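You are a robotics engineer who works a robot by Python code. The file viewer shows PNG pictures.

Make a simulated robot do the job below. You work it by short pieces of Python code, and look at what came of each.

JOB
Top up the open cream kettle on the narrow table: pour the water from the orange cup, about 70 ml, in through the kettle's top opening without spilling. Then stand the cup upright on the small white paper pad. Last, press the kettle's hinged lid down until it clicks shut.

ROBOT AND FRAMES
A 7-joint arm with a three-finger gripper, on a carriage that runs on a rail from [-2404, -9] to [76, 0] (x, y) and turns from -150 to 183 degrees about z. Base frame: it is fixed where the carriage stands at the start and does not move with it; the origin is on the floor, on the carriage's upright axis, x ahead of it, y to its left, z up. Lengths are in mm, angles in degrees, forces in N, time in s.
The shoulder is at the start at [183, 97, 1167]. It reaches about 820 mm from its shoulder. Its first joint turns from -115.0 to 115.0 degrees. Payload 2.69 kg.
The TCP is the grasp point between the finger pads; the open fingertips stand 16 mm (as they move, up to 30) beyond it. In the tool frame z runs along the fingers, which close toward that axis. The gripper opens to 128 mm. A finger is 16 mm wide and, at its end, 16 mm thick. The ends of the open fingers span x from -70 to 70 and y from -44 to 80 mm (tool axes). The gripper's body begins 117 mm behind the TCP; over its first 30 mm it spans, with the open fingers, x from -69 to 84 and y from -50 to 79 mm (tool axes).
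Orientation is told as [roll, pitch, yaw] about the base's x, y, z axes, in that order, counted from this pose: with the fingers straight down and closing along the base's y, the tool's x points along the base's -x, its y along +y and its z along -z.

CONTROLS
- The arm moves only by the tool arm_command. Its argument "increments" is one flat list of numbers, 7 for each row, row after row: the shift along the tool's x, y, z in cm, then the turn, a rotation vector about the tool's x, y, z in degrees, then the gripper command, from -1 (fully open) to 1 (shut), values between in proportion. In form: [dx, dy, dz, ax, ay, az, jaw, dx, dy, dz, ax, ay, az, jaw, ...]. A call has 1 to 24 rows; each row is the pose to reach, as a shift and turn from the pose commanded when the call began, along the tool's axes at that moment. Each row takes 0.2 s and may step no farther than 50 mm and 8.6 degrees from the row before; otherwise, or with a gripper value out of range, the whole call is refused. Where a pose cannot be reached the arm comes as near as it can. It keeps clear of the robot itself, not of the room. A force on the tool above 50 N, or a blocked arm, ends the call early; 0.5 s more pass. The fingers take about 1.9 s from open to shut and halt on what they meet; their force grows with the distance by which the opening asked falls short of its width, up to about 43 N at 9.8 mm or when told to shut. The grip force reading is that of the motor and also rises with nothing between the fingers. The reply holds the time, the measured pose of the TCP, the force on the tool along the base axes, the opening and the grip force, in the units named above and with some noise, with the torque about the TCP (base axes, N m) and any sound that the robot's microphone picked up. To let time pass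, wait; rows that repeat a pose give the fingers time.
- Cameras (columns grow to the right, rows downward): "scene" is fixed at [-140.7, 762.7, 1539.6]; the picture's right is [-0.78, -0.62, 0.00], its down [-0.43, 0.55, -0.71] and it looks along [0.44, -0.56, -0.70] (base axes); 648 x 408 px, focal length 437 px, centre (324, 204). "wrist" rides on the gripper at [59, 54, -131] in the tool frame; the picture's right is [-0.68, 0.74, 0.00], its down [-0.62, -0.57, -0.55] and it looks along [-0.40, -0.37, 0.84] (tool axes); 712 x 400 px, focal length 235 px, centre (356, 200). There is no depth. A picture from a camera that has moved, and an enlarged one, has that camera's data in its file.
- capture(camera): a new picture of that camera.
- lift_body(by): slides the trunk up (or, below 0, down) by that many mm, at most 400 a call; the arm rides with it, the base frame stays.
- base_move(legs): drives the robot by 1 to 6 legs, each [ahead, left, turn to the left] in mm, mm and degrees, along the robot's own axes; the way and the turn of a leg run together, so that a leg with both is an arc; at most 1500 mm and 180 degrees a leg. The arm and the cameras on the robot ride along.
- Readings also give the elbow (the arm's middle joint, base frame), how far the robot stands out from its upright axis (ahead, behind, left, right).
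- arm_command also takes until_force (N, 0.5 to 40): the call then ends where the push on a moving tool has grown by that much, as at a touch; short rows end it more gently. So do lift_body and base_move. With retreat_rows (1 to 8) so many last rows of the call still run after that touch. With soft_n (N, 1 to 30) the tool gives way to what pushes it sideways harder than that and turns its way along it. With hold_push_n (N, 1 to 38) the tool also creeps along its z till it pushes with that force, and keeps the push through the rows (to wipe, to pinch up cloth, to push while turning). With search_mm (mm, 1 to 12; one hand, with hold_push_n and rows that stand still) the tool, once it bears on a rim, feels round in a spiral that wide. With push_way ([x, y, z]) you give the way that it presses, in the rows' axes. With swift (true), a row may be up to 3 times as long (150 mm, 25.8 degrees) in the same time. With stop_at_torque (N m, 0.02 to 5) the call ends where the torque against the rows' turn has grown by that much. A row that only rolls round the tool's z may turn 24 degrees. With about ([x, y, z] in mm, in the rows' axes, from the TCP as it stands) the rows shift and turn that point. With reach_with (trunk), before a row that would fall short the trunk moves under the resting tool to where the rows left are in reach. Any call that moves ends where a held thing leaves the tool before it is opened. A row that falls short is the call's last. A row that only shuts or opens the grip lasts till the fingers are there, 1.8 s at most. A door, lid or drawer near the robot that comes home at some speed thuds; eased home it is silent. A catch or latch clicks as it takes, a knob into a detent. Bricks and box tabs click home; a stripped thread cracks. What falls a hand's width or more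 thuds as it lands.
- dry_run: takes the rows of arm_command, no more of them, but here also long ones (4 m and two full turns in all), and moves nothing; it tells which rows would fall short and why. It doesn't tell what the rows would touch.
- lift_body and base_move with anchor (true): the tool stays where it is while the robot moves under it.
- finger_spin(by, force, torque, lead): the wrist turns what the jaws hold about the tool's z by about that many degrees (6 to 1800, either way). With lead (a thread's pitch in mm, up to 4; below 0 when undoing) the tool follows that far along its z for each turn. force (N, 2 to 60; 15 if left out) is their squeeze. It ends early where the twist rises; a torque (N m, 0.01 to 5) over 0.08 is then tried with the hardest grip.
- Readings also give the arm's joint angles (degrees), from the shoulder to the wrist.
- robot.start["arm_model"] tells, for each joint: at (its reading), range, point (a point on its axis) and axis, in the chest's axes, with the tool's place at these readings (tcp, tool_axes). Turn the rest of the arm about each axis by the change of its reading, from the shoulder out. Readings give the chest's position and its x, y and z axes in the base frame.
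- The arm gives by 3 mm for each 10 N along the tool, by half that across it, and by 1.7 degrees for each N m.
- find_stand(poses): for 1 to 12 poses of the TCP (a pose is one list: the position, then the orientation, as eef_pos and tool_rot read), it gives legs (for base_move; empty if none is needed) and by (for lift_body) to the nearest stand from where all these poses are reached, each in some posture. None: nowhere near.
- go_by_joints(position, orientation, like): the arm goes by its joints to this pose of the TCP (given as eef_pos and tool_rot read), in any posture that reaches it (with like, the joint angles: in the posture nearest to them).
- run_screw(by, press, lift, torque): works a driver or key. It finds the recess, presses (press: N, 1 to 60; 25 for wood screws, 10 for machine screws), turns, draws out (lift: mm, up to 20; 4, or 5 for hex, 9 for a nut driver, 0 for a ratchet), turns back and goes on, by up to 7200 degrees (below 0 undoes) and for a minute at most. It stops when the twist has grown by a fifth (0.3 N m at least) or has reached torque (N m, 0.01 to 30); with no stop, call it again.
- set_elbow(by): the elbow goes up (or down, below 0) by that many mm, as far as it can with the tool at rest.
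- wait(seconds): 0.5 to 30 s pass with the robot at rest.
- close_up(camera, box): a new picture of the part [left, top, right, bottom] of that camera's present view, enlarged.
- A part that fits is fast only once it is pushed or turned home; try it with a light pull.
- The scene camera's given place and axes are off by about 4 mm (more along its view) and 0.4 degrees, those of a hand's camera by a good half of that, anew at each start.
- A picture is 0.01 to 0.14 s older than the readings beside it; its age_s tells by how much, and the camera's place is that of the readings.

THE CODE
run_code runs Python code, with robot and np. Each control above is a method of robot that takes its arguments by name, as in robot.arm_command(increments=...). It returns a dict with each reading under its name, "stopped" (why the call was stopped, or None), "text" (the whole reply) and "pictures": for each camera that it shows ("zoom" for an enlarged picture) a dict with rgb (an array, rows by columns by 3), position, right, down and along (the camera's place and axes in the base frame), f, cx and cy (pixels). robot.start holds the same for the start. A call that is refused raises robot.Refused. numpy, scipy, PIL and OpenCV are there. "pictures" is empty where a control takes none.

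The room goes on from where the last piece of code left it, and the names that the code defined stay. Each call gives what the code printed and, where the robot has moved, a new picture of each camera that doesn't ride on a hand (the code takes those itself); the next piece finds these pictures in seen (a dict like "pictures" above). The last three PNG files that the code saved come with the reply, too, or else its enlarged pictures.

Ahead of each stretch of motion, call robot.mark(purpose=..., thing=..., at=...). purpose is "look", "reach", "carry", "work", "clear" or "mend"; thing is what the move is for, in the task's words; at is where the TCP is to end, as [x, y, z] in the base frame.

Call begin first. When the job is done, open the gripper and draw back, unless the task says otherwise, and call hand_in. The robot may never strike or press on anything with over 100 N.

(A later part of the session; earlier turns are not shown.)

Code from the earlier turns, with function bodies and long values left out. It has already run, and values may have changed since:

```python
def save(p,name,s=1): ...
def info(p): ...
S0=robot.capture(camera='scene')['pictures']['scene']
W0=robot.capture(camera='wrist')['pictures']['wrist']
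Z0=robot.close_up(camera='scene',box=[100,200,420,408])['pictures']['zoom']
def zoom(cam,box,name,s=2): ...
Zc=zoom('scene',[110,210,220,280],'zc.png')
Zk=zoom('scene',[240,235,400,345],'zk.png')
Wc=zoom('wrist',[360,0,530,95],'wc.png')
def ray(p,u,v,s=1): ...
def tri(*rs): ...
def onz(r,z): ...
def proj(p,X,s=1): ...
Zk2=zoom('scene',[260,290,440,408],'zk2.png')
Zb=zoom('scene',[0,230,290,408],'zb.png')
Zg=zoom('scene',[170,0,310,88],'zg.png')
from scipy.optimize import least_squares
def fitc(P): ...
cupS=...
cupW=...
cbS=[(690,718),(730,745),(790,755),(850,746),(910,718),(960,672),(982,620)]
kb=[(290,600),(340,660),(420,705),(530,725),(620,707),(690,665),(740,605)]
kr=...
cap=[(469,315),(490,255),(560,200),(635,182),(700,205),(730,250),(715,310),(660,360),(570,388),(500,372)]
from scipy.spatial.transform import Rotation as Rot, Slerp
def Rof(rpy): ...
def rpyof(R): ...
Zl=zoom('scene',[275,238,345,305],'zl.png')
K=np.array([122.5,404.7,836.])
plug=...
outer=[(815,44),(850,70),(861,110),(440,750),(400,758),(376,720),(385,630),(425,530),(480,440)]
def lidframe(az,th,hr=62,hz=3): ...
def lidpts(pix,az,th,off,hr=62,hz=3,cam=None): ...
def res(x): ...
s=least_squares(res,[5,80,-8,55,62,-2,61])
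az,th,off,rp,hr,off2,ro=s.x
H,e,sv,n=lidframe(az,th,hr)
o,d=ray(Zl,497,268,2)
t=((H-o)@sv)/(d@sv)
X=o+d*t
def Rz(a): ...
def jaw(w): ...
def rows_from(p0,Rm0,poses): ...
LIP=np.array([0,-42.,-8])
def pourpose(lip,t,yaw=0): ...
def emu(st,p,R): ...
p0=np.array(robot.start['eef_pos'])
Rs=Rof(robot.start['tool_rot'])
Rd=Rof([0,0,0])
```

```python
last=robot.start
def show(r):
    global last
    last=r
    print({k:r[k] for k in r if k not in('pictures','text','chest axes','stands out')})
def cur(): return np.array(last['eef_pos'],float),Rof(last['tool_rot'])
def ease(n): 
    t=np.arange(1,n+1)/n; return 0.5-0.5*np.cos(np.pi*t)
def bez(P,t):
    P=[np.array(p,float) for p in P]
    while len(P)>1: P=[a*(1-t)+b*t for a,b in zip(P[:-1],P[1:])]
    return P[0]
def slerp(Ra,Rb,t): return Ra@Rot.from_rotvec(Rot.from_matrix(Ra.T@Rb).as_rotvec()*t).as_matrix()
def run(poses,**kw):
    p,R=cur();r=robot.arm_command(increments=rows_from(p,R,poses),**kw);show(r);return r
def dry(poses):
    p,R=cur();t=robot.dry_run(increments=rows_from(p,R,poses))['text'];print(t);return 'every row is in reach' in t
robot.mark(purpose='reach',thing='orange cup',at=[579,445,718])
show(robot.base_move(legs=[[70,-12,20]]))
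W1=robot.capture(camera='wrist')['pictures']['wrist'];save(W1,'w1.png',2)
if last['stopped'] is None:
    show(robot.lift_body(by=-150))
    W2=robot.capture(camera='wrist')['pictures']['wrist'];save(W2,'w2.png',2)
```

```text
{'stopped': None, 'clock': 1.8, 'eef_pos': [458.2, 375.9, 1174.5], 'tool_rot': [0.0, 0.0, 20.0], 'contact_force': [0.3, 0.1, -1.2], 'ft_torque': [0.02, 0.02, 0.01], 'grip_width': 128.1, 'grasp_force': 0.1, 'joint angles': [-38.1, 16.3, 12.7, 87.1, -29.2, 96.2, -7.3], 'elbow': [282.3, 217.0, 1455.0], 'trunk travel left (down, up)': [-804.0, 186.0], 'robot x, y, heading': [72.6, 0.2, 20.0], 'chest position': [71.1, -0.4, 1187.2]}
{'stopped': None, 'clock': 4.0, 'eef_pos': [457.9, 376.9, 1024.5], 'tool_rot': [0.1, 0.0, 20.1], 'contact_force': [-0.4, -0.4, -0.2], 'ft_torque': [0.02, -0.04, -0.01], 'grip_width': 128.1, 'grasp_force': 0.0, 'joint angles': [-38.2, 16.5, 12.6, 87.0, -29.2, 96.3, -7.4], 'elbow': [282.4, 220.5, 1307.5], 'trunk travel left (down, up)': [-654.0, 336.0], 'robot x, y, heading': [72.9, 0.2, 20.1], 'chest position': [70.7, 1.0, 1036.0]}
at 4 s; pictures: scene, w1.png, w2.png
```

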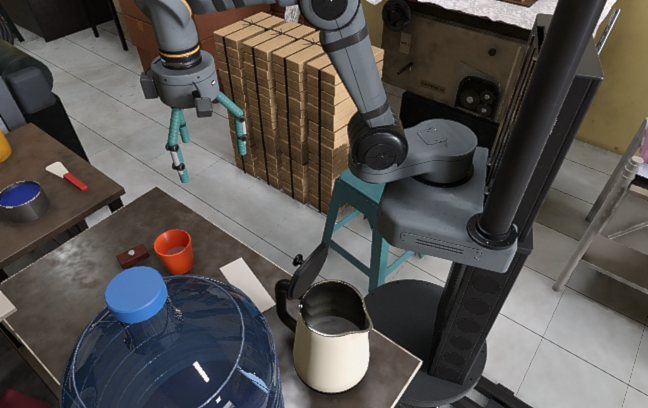

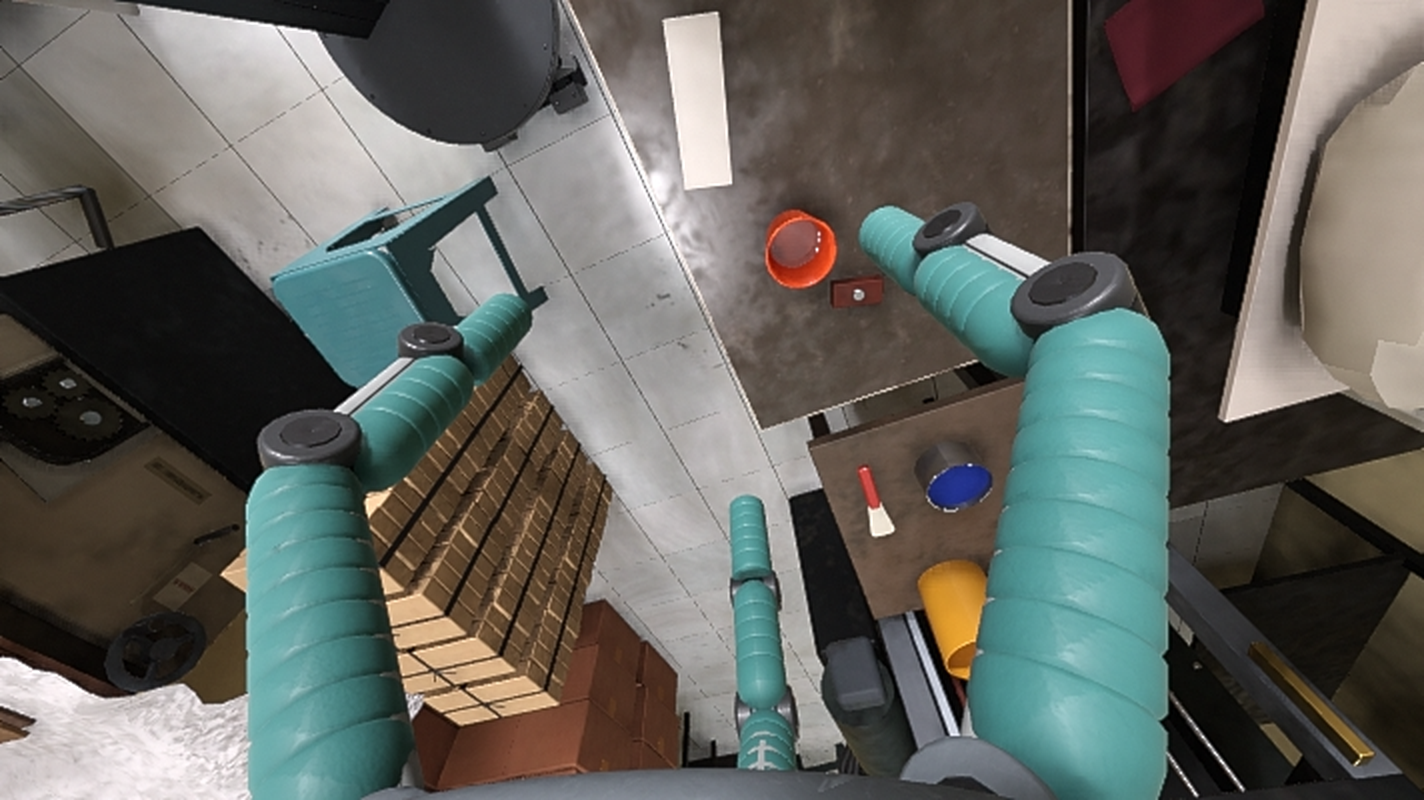

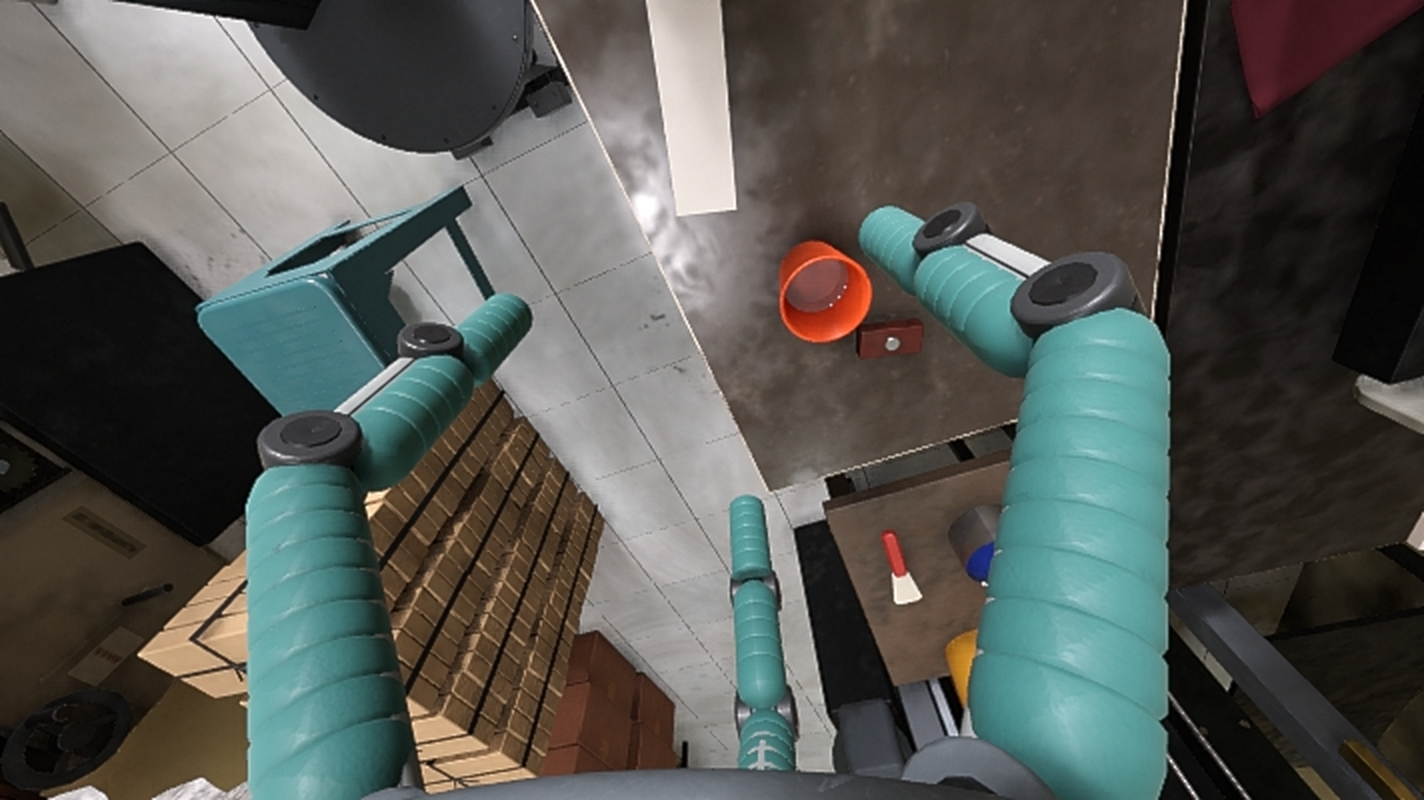

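```python
import cv2
Wc2=zoom('wrist',[320,95,500,196],'wc2.png')
print('pad',[onz(ray(W1,u,v,2),642) for u,v in [(663,19),(718,12),(732,184),(685,190)]])
print('c1',tri(ray(Zk,64,167,2),ray(Wc,210,316,2),ray(W1,685,190,2),ray(W2,677,216,2)))
print('c2',tri(ray(Z0,245,134.5),ray(Wc,420,193,2),ray(W1,732,184,2),ray(W2,737,209,2)))
print('c3',tri(ray(Zb,1232,352,2),ray(W1,663,19,2)))
print('cup',onz(ray(W1,801,252,2),726),onz(ray(W2,826,297,2),726))
p,R=cur()
poses=[(bez([p,[570,440,930],[579,445,790]],t),slerp(R,Rd,t),128-12*t) for t in ease(12)]
if dry(poses):
    run(poses)
    W3=robot.capture(camera='wrist')['pictures']['wrist'];save(W3,'w3.png',2)
    Z3=zoom('scene',[80,170,260,283],'z3.png')
```

```text
pad [array([302.5, 383.5, 642. ]), array([320.1, 441.7, 642. ]), array([487.1, 393.4, 642. ]), array([470.3, 334.2, 642. ])]
c1 (array([470. , 334.3, 643. ]), [2.1, 1.5, 0.2, 1.7])
c2 (array([487.2, 393.4, 642.3]), [2.0, 1.7, 0.2, 1.2])
c3 (array([303.3, 384.4, 645.5]), [0.8, 0.8])
cup [577.5 445.4 726. ] [577.4 445.  726. ]
every row is in reach
{'stopped': None, 'clock': 6.8, 'eef_pos': [579.8, 443.6, 791.0], 'tool_rot': [-0.1, 0.0, -0.1], 'contact_force': [-0.1, -0.5, -0.5], 'ft_torque': [0.01, 0.05, 0.01], 'grip_width': 117.6, 'grasp_force': 0.0, 'joint angles': [-36.9, 18.4, 55.3, 68.8, -18.0, 65.6, 20.8], 'elbow': [413.2, 311.3, 1171.5], "joints allow a turn about the tool's z of": [160.0, -200.0], 'trunk travel left (down, up)': [-654.0, 336.0], 'robot x, y, heading': [72.8, 0.2, 20.1], 'chest position': [69.8, 1.2, 1036.7]}
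at 7 s; pictures: scene, wc2.png, w3.png, z3.png
```

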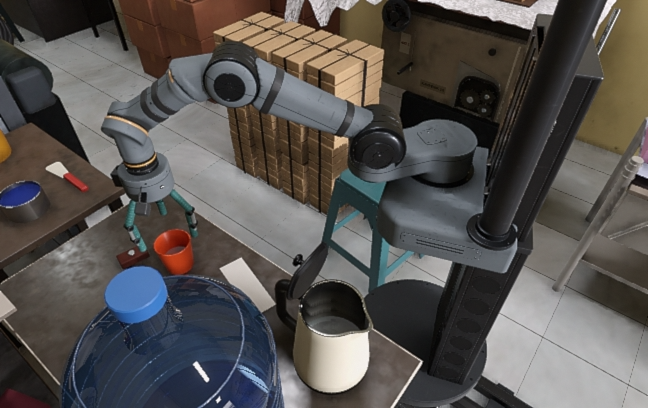

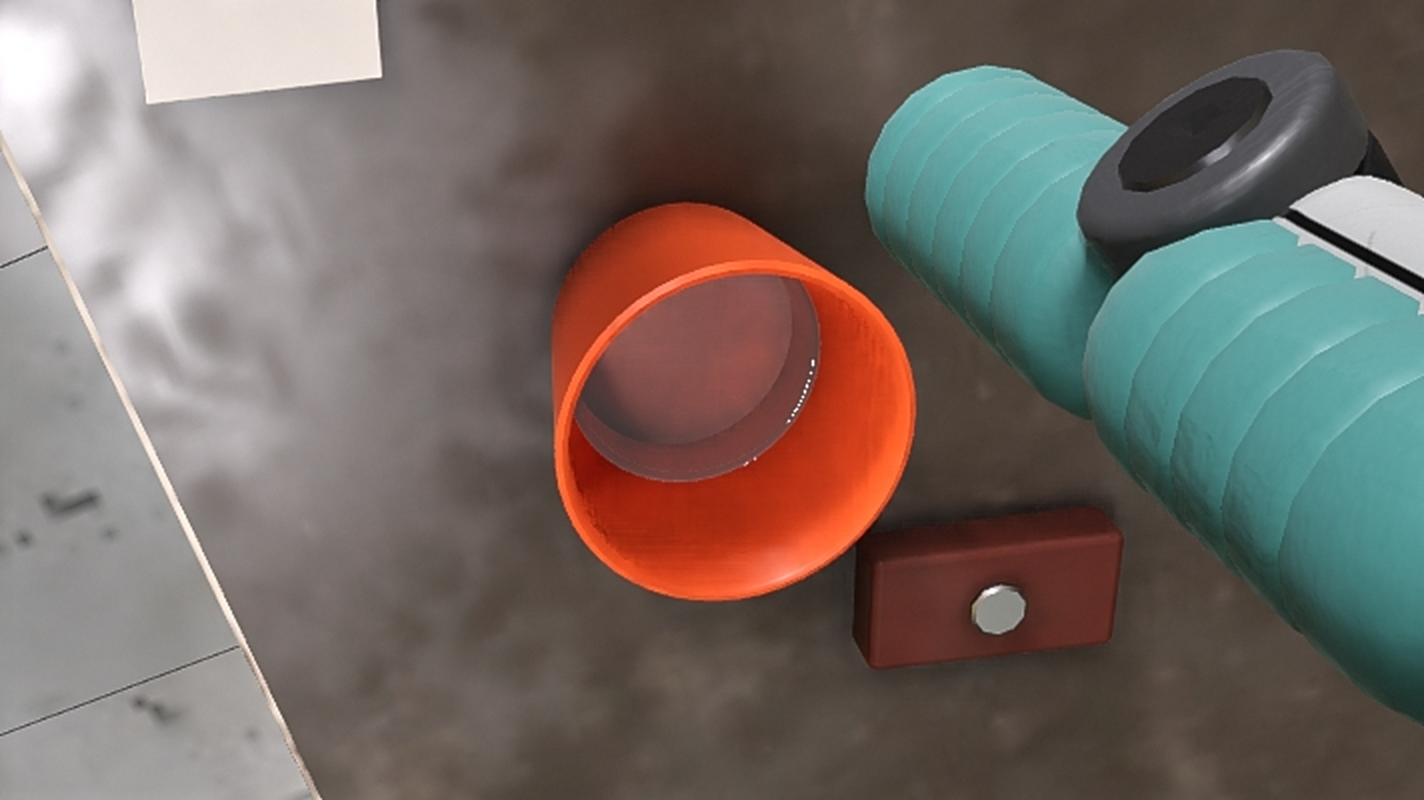

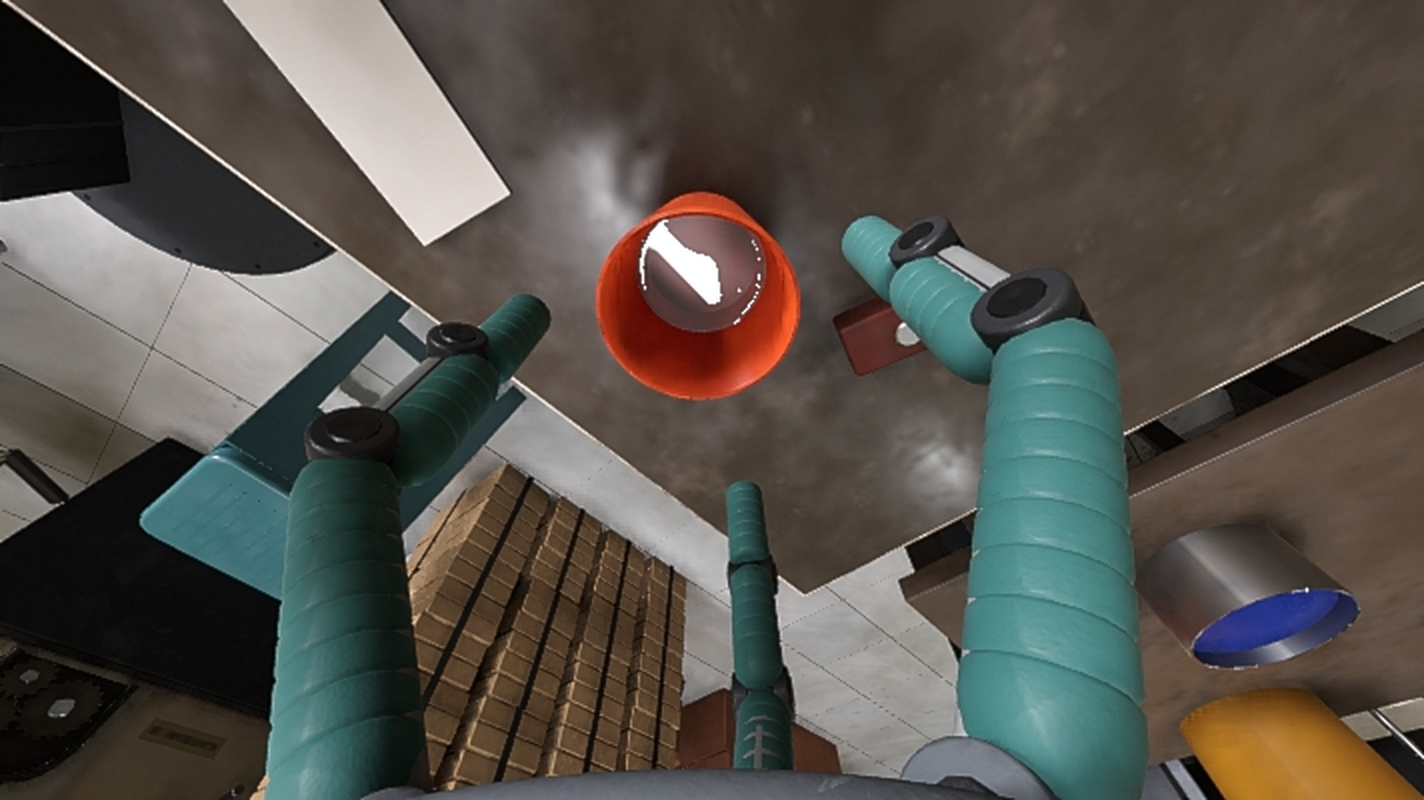

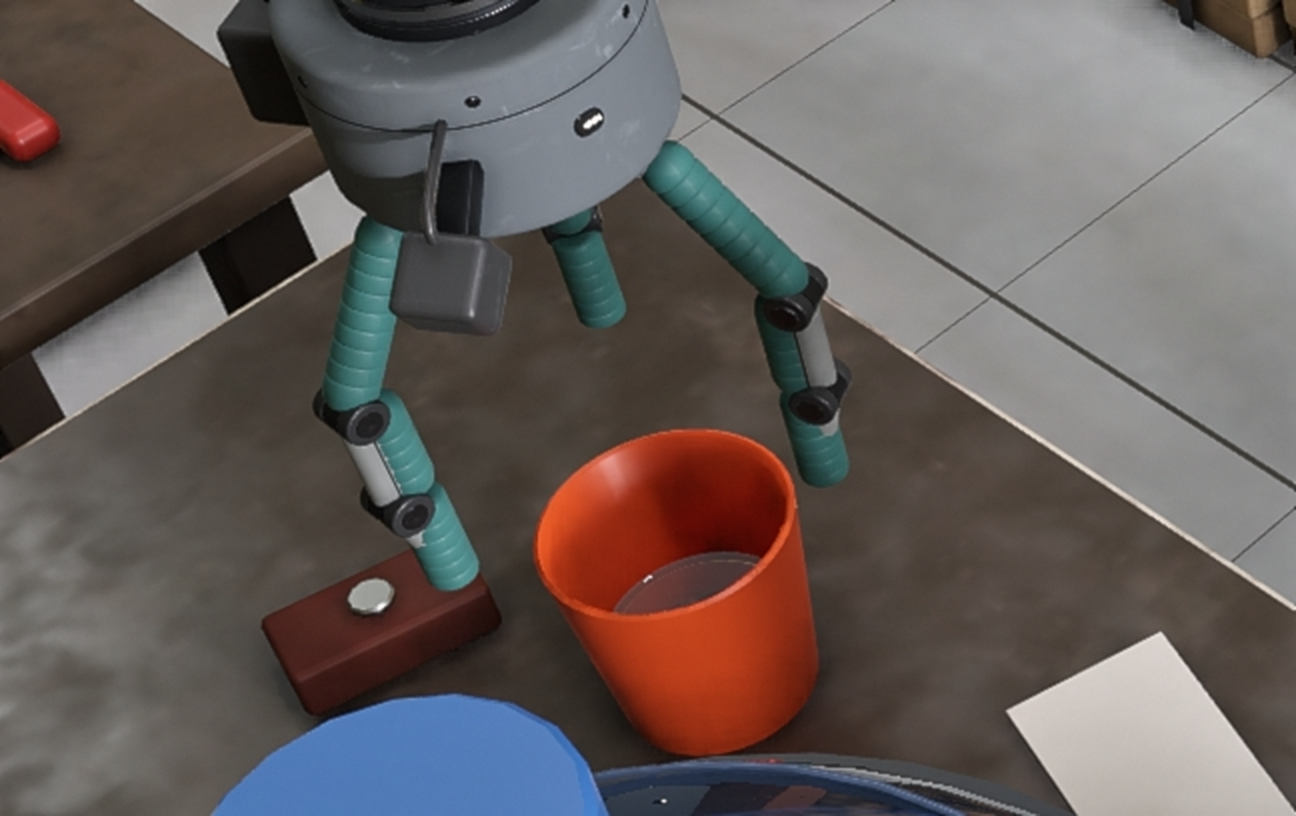

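```python
rim3=[(596,303),(606,265),(640,224),(702,203),(760,223),(792,268),(801,308),(790,350),(755,386),(698,400),(645,385),(608,347)]
rim2=[(555,450),(575,370),(640,298),(750,259),(850,285),(905,350),(915,410),(895,490),(820,570),(715,601),(620,572),(570,515)]
for z in (720,723,726,729,732):
    print(z,fitc([onz(ray(W3,u,v,2),z) for u,v in rim3]),fitc([onz(ray(Wc2,u,v,2),z) for u,v in rim2]))
p,R=cur()
for n,a,b in [('f+y tip',(453,572),(866,238)),('f+x tip',(825,472),(530,312)),('f-x tip',(603,313),(743,492)),('kn1',(413,515),(915,234)),('kn2',(367,425),(1018,297)),('kn1b',(815,406),(455,336)),('kn2b',(786,314),(352,425))]:
    X,e=tri(ray(Z3,*a,2),ray(W3,*b,2));print(n,R.T@(X-p),e)
```

```text
720 (array([579.8, 437. ]), np.float64(46.4), 0.59) (array([583.7, 444.2]), np.float64(43.8), 0.22)
723 (array([578.9, 437.9]), np.float64(45.7), 0.58) (array([582.4, 444. ]), np.float64(43.5), 0.22)
726 (array([578. , 438.9]), np.float64(45.0), 0.57) (array([581. , 443.7]), np.float64(43.2), 0.22)
729 (array([577.1, 439.8]), np.float64(44.3), 0.56) (array([579.6, 443.5]), np.float64(42.9), 0.22)
732 (array([576.3, 440.7]), np.float64(43.6), 0.55) (array([578.2, 443.2]), np.float64(42.6), 0.21)
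f+y tip [-10.5  67.7  38.1] [2.8, 2.8]
f+x tip [ 54.5 -32.2  27.4] [3.8, 3.8]
f-x tip [-45.3 -22.8   8.5] [3.6, 3.6]
kn1 [-2.4 74.8 -1.7] [2.6, 2.6]
kn2 [ -6.8  76.3 -41.6] [0.9, 0.9]
kn1b [ 65.3 -29.1 -13.8] [3.1, 3.1]
kn2b [ 66.4 -27.4 -56.9] [2.4, 2.4]
at 7 s; pictures: none, as the robot has not moved
```

```python
info(W3)
Wc3=zoom('wrist',[245,88,459,208],'wc3.png');info(Wc3)
print(R.T@(Wc3['position']-p), R.T@Wc3['along'])
```

```text
{'position': array([521.3, 498.4, 919.1]), 'right': array([0.7, 0.7, 0. ]), 'down': array([ 0.6, -0.6,  0.5]), 'along': array([ 0.4, -0.4, -0.8]), 'f': 234.6, 'cx': 356.0, 'cy': 200.0, 'age_s': 0.056, 'rgb': (400, 712, 3)}
{'position': array([521.3, 498.4, 919.1]), 'right': array([0.7, 0.7, 0. ]), 'down': array([ 0.6, -0.6,  0.5]), 'along': array([ 0.4, -0.4, -0.8]), 'f': 780.5, 'cx': 369.3, 'cy': 373.0, 'age_s': 0.056, 'rgb': (400, 712, 3)}
[  58.6   54.5 -128.2] [-0.4 -0.4  0.8]
at 7 s; pictures: wc3.png
```

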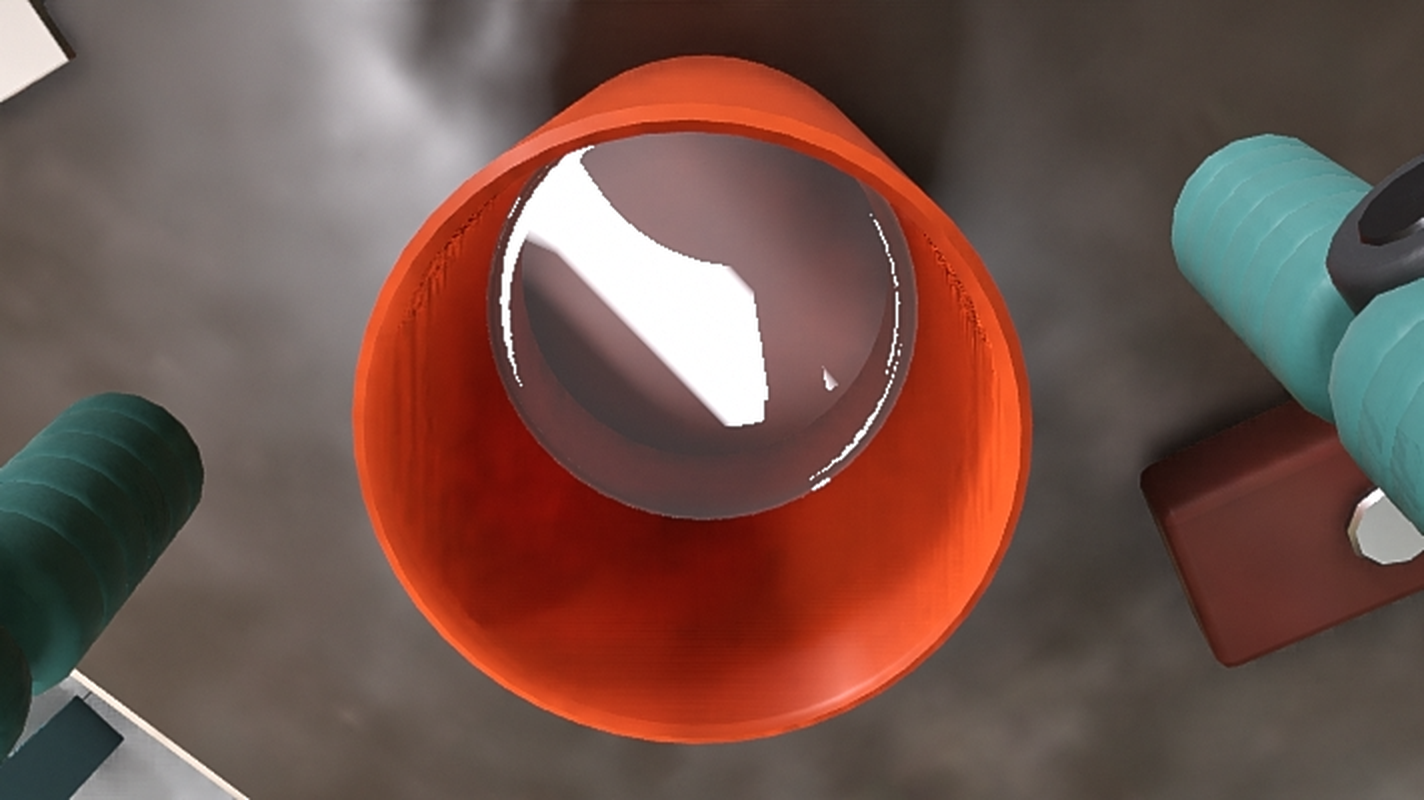

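```python
rim3=[(352,420),(372,310),(430,215),(520,143),(610,110),(700,101),(800,116),(890,160),(970,245),(1020,345),(1032,430),(1012,540),(950,640),(860,706),(700,744),(560,715),(450,640),(378,535)]
for z in (720,723,726,729,732,735,738):
    print(z,fitc([onz(ray(Wc3,u,v,2),z) for u,v in rim3]),fitc([onz(ray(Wc2,u,v,2),z) for u,v in rim2]),fitc([onz(ray(Wc,u,v,2),z) for u,v in cupW]))
for z in (642,650):
    print([onz(ray(W3,u,v,2),z) for u,v in [(424,246),(510,193),(805,594)]],[onz(ray(W2,u,v,2),z) for u,v in [(677,216),(737,209),(771,492)]])
info(W2);info(W1)
```

```text
720 (array([579.4, 436.9]), np.float64(46.1), 0.23) (array([583.7, 444.2]), np.float64(43.8), 0.22) (array([579.2, 445.6]), np.float64(43.1), 0.33)
723 (array([578.6, 437.8]), np.float64(45.4), 0.22) (array([582.4, 444. ]), np.float64(43.5), 0.22) (array([578.5, 444.7]), np.float64(42.9), 0.33)
726 (array([577.7, 438.8]), np.float64(44.7), 0.22) (array([581. , 443.7]), np.float64(43.2), 0.22) (array([577.7, 443.8]), np.float64(42.7), 0.33)
729 (array([576.8, 439.7]), np.float64(44.0), 0.22) (array([579.6, 443.5]), np.float64(42.9), 0.22) (array([577. , 442.9]), np.float64(42.5), 0.32)
732 (array([575.9, 440.6]), np.float64(43.3), 0.21) (array([578.2, 443.2]), np.float64(42.6), 0.21) (array([576.3, 442.1]), np.float64(42.2), 0.32)
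735 (array([575. , 441.5]), np.float64(42.6), 0.21) (array([576.9, 442.9]), np.float64(42.3), 0.21) (array([575.5, 441.2]), np.float64(42.0), 0.32)
738 (array([574.2, 442.5]), np.float64(41.9), 0.21) (array([575.5, 442.7]), np.float64(42.0), 0.21) (array([574.8, 440.3]), np.float64(41.8), 0.32)
[array([463.5, 324.2, 642. ]), array([480.8, 385.4, 642. ]), array([883. , 289.4, 642. ])] [array([470.5, 332.5, 642. ]), array([487.9, 392.4, 642. ]), array([880.9, 297.4, 642. ])]
[array([465.2, 329.2, 650. ]), array([482. , 388.6, 650. ]), array([872.5, 295.4, 650. ])] [array([469.2, 333.7, 650. ]), array([486.3, 392.6, 650. ]), array([873.2, 299.1, 650. ])]
{'position': array([ 385.3,  407. , 1153.4]), 'right': array([0.4, 0.9, 0. ]), 'down': array([ 0.8, -0.3,  0.5]), 'along': array([ 0.5, -0.2, -0.8]), 'f': 234.6, 'cx': 356.0, 'cy': 200.0, 'age_s': 0.033, 'rgb': (400, 712, 3)}
{'position': array([ 386.2,  407.5, 1303.7]), 'right': array([ 0.4,  0.9, -0. ]), 'down': array([ 0.8, -0.3,  0.5]), 'along': array([ 0.5, -0.2, -0.8]), 'f': 234.6, 'cx': 356.0, 'cy': 200.0, 'age_s': 0.038, 'rgb': (400, 712, 3)}
at 7 s; pictures: none, as the robot has not moved
```

```python
def corr(p,x):
    q=dict(p);M=np.stack([p['right'],p['down'],p['along']],1)
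    M2=M@Rot.from_rotvec(np.radians(x[:3])).as_matrix()
    q['position']=np.array(p['position'])+M@x[3:6];q['right'],q['down'],q['along']=M2.T;return q
isS=lambda c: abs(c['position'][2]-1539.6)<1
obs={'c1':[(Zk,64,167),(Zb,1078,144),(Z3,1161,631),(Wc,210,316),(W1,685,190),(Wc2,146,104),(W3,424,246)],
'c2':[(Zb,982,192),(Z3,1006,711),(Wc,420,193),(W1,732,184),(Wc2,382,77),(Wc3,70,59)],
'c3':[(Zb,1232,352),(W1,663,19)],
'knob':[(Zc,257,494),(Wc,1191,501),(Wc2,999,610)],
'tc':[(S0,313,374),(W0,917,331),(W1,762,429),(W2,771,492),(W3,805,594)]}
X0={'c1':[470,334,643],'c2':[487,393,643],'c3':[303,384,643],'knob':[688,508,663],'tc':[880,300,640]}
rims=[(Zc,cupS),(Wc,cupW),(Wc2,rim2),(Wc3,rim3)]
def ba(x,verbose=False):
    xs,xw=x[:6],x[6:12];cc=x[12:16];P=x[16:].reshape(-1,3);r=[xs[:3]/0.4,xs[3:]/[4,4,7],xw[:3]/0.25,xw[3:]/[2.5,2.5,4]]
    for X,k in zip(P,obs):
        for c,u,v in obs[k]:
            q=corr(c,xs if isS(c) else xw);dd=np.linalg.norm(X-q['position'])
            e=(proj(q,X,2)[0]-[u,v])/2/c['f']*((X-q['position'])@q['along']);r.append(e/(0.6+dd/c['f']*0.3))
            if verbose:print(k,isS(c),e)
    for c,pts in rims:
        q=corr(c,xs if isS(c) else xw)
        e=np.array([np.linalg.norm(onz(ray(q,u,v,2),cc[2])[:2]-cc[:2])-cc[3] for u,v in pts]);r.append(e/1.2)
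        if verbose:print(e)
    r.append([(P[0,2]-P[1,2])/0.5,(P[0,2]-P[2,2])/0.5,(P[0,2]-P[4,2]-3)/2])
    return np.concatenate(r)
x0=np.r_[np.zeros(12),578,443,728,42.7,np.array([X0[k] for k in obs],float).ravel()]
sb=least_squares(ba,x0);print(sb.cost);ba(sb.x,True)
with np.printoptions(precision=2): print(sb.x[:6],sb.x[6:12],sb.x[12:16],sb.x[16:].reshape(-1,3))
XS,XW=sb.x[:6],sb.x[6:12]
p,R=cur()
for n,a,b in [('f+y tip',(453,572),(866,238)),('f+x tip',(825,472),(530,312)),('f-x tip',(603,313),(743,492)),('kn1',(413,515),(915,234)),('kn2',(367,425),(1018,297)),('kn1b',(815,406),(455,336)),('kn2b',(786,314),(352,425))]:
    X,e=tri(ray(corr(Z3,XS),*a,2),ray(corr(W3,XW),*b,2));print(n,R.T@(X-p),e)
def tips(w,z): return np.array([[(w/2+8)*np.cos(a),(w/2+8)*np.sin(a),z] for a in np.radians([90,330,210])])
for xs in (np.zeros(6),XS):
    print(proj(corr(Z3,xs),p+tips(117.6,18)@R.T,2),proj(corr(Zg,xs),p0+tips(128,15)@Rs.T,2))
for xw in (np.zeros(6),XW):
    print(proj(corr(W3,xw),p+tips(117.6,18)@R.T,2),proj(corr(W0,xw),p0+tips(128,15)@Rs.T,2))
```

```text
7.890801894383772
c1 True [-0.3 -0.2]
c1 True [-0.1 -0.4]
c1 True [-0.2 -0. ]
c1 False [-0.4 -0.2]
c1 False [-1.2  0.6]
c1 False [ 0.2 -0.3]
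c1 False [ 0.1 -0.2]
c2 True [-0.1  0.3]
c2 True [-0.1 -0.3]
c2 False [ 0.  -0.2]
c2 False [-1.2  1.1]
c2 False [ 0.1 -0.3]
c2 False [0. 0.]
c3 True [-0.1  0.7]
c3 False [-0.8  1. ]
knob True [0.5 0.2]
knob False [0.2 0.1]
knob False [0.3 0.2]
tc True [-0.5 -0.9]
tc False [ 1.2 -0.4]
tc False [-1.   1.2]
tc False [-0.4 -1.1]
tc False [-0.2 -0.5]
[-0.   0.3 -0.   0.4 -0.  -0.6  0.   0.4  0.4 -0.4 -0.5  0.1  0.3  0.1]
[-0.2 -0.  -0.  -0.  -0.6 -0.7 -0.2  0.4 -0.2 -0.5  0.   0.5  0.3 -0.6]
[ 0.1  0.3 -0.1 -0.1 -0.2 -0.1 -0.3  0.1  0.4  0.3 -0.2 -0.1]
[ 0.2  0.1  0.1  0.1  0.1  0.1  0.4  0.4 -0.2 -0.1 -0.1  0.1  0.4  0.2
  0.1 -0.1 -0.3 -0.2]
[ 0.3   0.14  0.17 -0.13  0.92  5.29] [ 0.2   0.05  0.01 -0.79 -1.28 -4.46] [571.01 444.39 739.62  42.06] [[463.05 336.49 659.62]
 [479.91 394.16 659.58]
 [299.24 384.9  659.74]
 [676.43 505.74 681.31]
 [861.71 302.08 656.67]]
f+y tip [ 0.4 67.1 20.9] [0.3, 0.3]
f+x tip [ 57.3 -33.7  23.3] [0.1, 0.1]
f-x tip [-57.2 -33.2  21.1] [0.1, 0.1]
kn1 [  8.8  73.5 -18.2] [0.7, 0.7]
kn2 [  7.4  74.7 -58.5] [0.4, 0.4]
kn1b [ 67.8 -31.4 -16.7] [0.5, 0.5]
kn2b [ 68.7 -30.8 -58.8] [0.6, 0.6]
[[466.5 545.1]
 [834.2 444.6]
 [613.6 288. ]] [[ 406.8  577.3]
 [1003.6  473.7]
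 [ 588.5  317. ]]
[[451.4 564.7]
 [821.9 462.4]
 [599.8 305.6]] [[388.3 589.9]
 [988.3 485.3]
 [571.1 329.9]]
[[872.6 230.8]
 [516.5 308.7]
 [743.3 495.8]] [[886.4 214.3]
 [493.3 302.8]
 [743.6 504.6]]
[[869.6 241.9]
 [523.9 316.7]
 [744.1 498.3]] [[882.9 226.3]
 [501.6 311.1]
 [744.3 506.9]]
at 7 s; pictures: none, as the robot has not moved
```

```python
robot.mark(purpose='reach',thing='orange cup',at=[571,444.4,737])
p,R=cur()
poses=[(bez([p,[571.5,444,770],[571.5,444,737.5]],t),Rd,116-12*t) for t in ease(6)]
poses+=[(poses[-1][0],Rd,w) for w in (94,86)]
run(poses)
W4=robot.capture(camera='wrist')['pictures']['wrist'];save(W4,'w4.png',2)
Z4=zoom('scene',[100,190,240,278],'z4.png')
```

```text
{'stopped': None, 'clock': 9.2, 'eef_pos': [571.6, 444.7, 735.4], 'tool_rot': [0.0, -0.1, 0.0], 'contact_force': [-0.9, 0.7, -0.1], 'mean force': [-0.2, -0.46, 0.24], 'ft_torque': [0.0, 0.01, -0.01], 'grip_width': 85.5, 'grasp_force': 0.1, 'joint angles': [-38.7, 20.1, 60.6, 71.9, -14.8, 55.2, 24.2], 'elbow': [416.0, 321.9, 1147.5], "joints allow a turn about the tool's z of": [160.0, -200.0], 'trunk travel left (down, up)': [-654.0, 336.0], 'robot x, y, heading': [72.8, 0.2, 20.1], 'chest position': [69.9, 1.3, 1036.7]}
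at 9 s; pictures: scene, w4.png, z4.png
```

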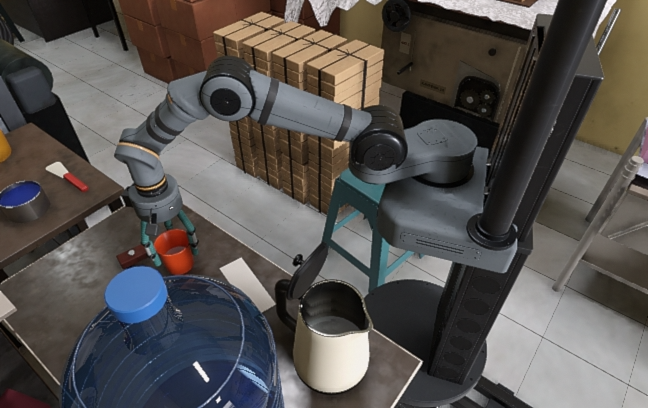

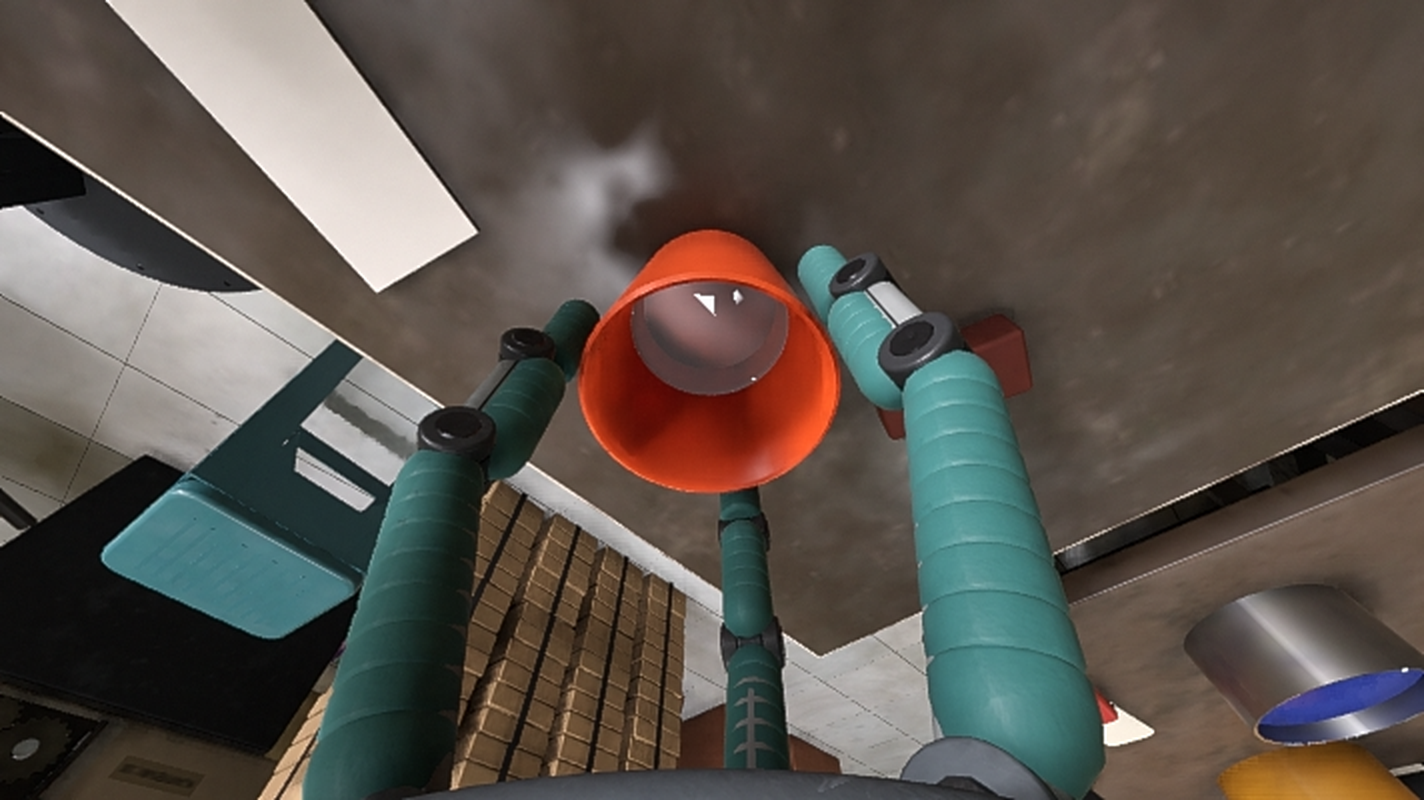

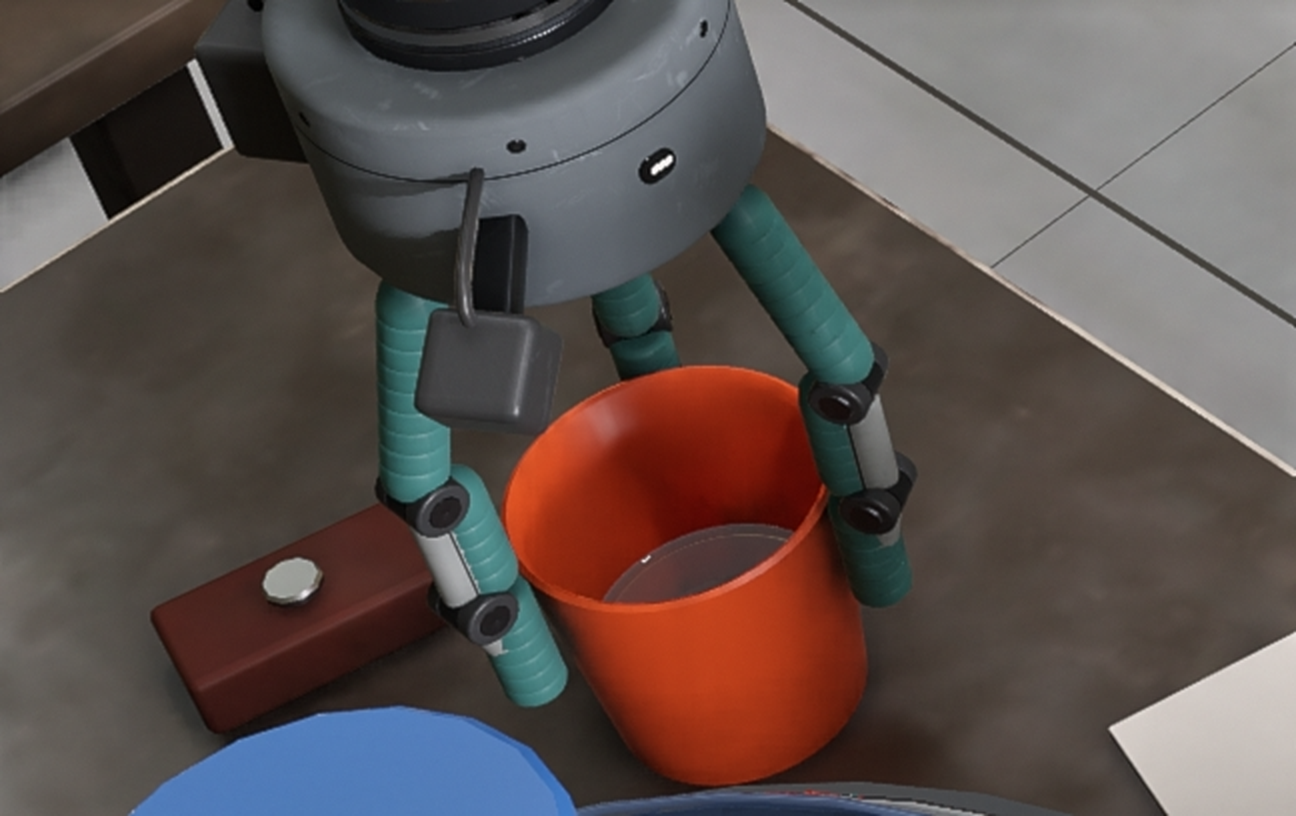

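```python
GW=78
r=robot.arm_command(increments=[0,0,0,0,0,0,jaw(GW)]);show(r)
Wc5=zoom('wrist',[230,105,480,255],'wc5.png')
Z5=zoom('scene',[100,190,240,278],'z5.png')
p,R=cur()
for n,a,b in [('f+y tip',(536,685),(818,263)),('f+x tip',(880,585),(582,315)),('kn1',(492,619),(853,273)),('kn2',(441,511),(910,338)),('kn1b',(870,513),(523,340)),('kn2b',(838,403),(455,421))]:
    X,e=tri(ray(corr(Z4,XS),*a,2),ray(corr(W4,XW),*b,2));print(n,R.T@(X-p),e)
print([onz(ray(corr(W4,XW),u,v,2),659.6) for u,v in [(377,293),(479,233)]])
```

```text
{'stopped': None, 'clock': 10.0, 'eef_pos': [571.6, 444.8, 735.2], 'tool_rot': [0.0, -0.1, 0.1], 'contact_force': [-0.7, 0.0, 0.0], 'mean force': [-0.01, 0.26, 0.21], 'ft_torque': [0.0, -0.03, 0.0], 'grip_width': 82.1, 'grasp_force': 16.3, 'joint angles': [-38.7, 20.1, 60.7, 71.9, -14.8, 55.2, 24.2], 'elbow': [416.0, 321.9, 1147.5], "joints allow a turn about the tool's z of": [160.0, -200.0], 'trunk travel left (down, up)': [-654.0, 336.0], 'robot x, y, heading': [72.8, 0.2, 20.1], 'chest position': [69.9, 1.3, 1036.6]}
f+y tip [-0.6 50.  28.5] [0.8, 0.8]
f+x tip [ 42.9 -25.3  28.4] [0.3, 0.3]
kn1 [ 5.2 56.2 -8.6] [0.4, 0.4]
kn2 [  5.2  57.  -50.4] [0.8, 0.8]
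kn1b [ 54.  -23.3 -11.1] [0.1, 0.1]
kn2b [ 54.8 -23.3 -52.4] [0.7, 0.7]
[array([463.6, 336.1, 659.6]), array([480.6, 393.6, 659.6])]
at 10 s; pictures: scene, wc5.png, z5.png
```

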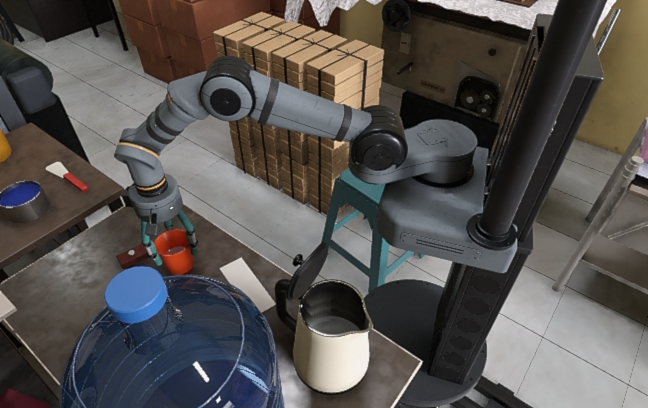

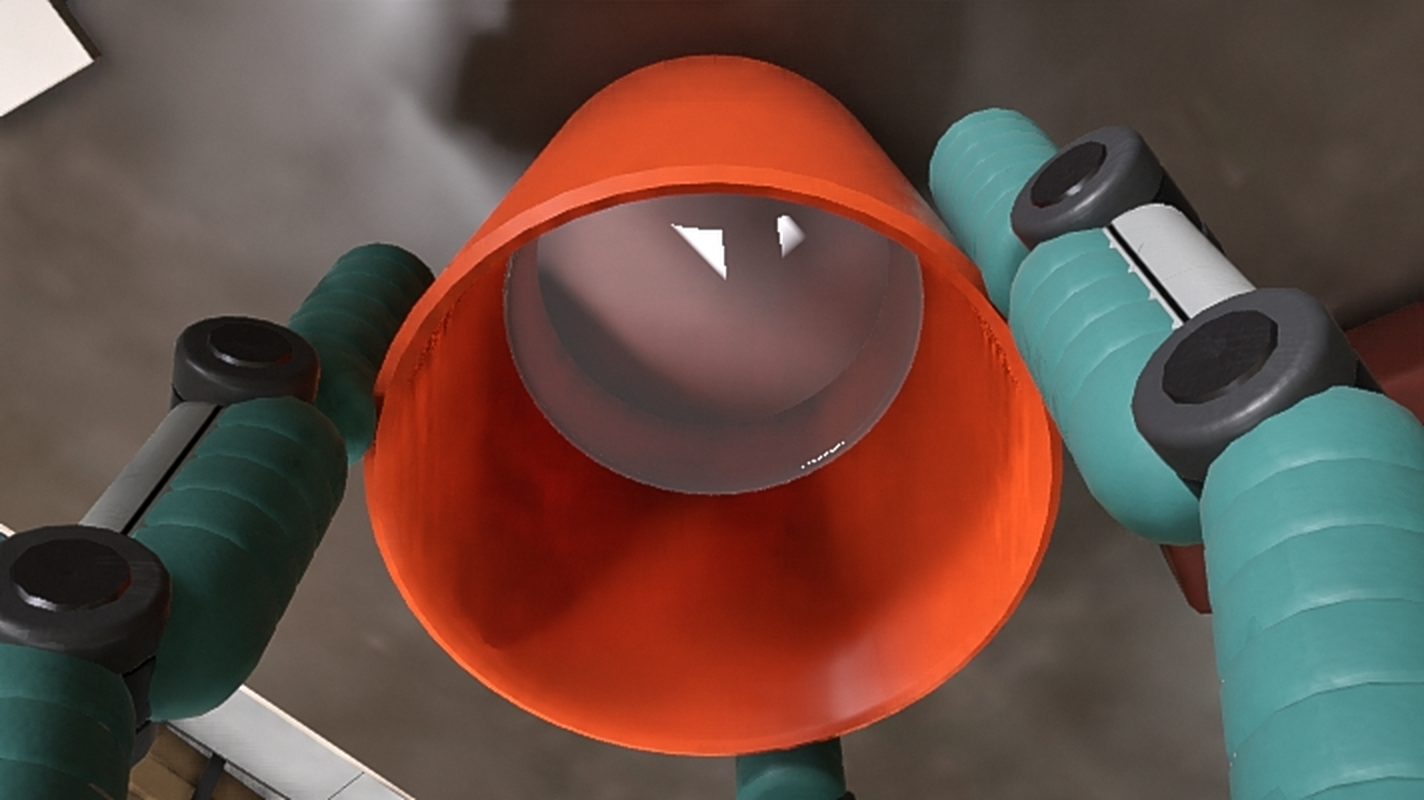

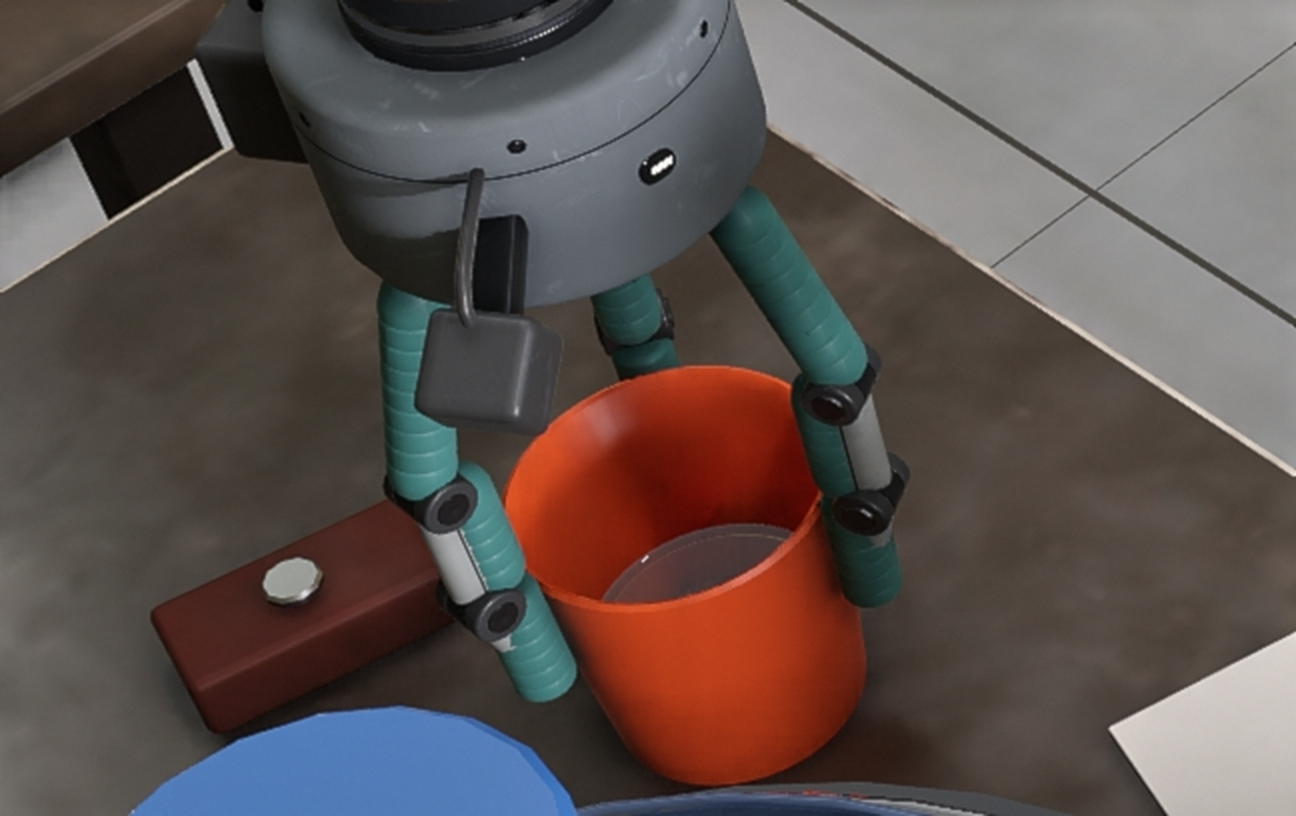

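```python
TZ=657.
rim5=[(365,470),(385,365),(450,262),(560,192),(710,164),(850,187),(960,252),(1040,370),(1062,470),(1030,590),(950,680),(850,735),(715,757),(570,730),(460,665),(390,570)]
p,R=cur();ZG=p[2]
print('rim in hand',fitc([onz(ray(corr(Wc5,XW),u,v,2),739.6) for u,v in rim5]),p)
print('cup base',fitc([onz(ray(corr(Zc,XS),u,v,2),TZ) for u,v in cbS]))
Zk3=zoom('scene',[275,335,390,408],'zk3.png')
print('kettle base',fitc([onz(ray(corr(Zk2,XS),u,v,2),TZ) for u,v in kb]))
for z in (830,840,845,850,855,860):
    print(z,fitc([onz(ray(corr(Zk,XS),u,v,2),z) for u,v in kr]),'spout',onz(ray(corr(Zk,XS),1030,700,2),z))
for z in (1100,1120,1140,1160): print('cap',z,fitc([onz(ray(corr(Zb,XS),u,v,2),z) for u,v in cap]))
print('table',[onz(ray(corr(S0,XS),u,v,2),TZ) for u,v in [(313,374),(845,722),(785,815),(120,765)]])
```

```text
rim in hand (array([571.7, 443.8]), np.float64(42.0), 0.26) [571.6 444.8 735.2]
cup base (array([570.5, 444.9]), np.float64(33.3), 0.06)
kettle base (array([121. , 406.5]), np.float64(79.8), 0.29)
830 (array([127.2, 396.3]), np.float64(62.3), 0.28) spout [ 44.3 390.3 830. ]
840 (array([123.4, 401.5]), np.float64(61.4), 0.28) spout [ 41.7 395.5 840. ]
845 (array([121.6, 404. ]), np.float64(61.0), 0.28) spout [ 40.4 398.1 845. ]
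850 (array([119.7, 406.6]), np.float64(60.5), 0.27) spout [ 39.1 400.8 850. ]
855 (array([117.8, 409.2]), np.float64(60.1), 0.27) spout [ 37.8 403.4 855. ]
860 (array([115.9, 411.8]), np.float64(59.7), 0.27) spout [ 36.5 406.  860. ]
cap 1100 (array([226.5, 661.1]), np.float64(33.1), 0.58)
cap 1120 (array([209.8, 665.6]), np.float64(31.6), 0.55)
cap 1140 (array([193. , 670.2]), np.float64(30.1), 0.52)
cap 1160 (array([176.2, 674.7]), np.float64(28.6), 0.5)
table [array([860. , 302.7, 657. ]), array([-36.2, 294.8, 657. ]), array([-36.8, 415. , 657. ]), array([520. , 789.4, 657. ])]
at 10 s; pictures: zk3.png
```

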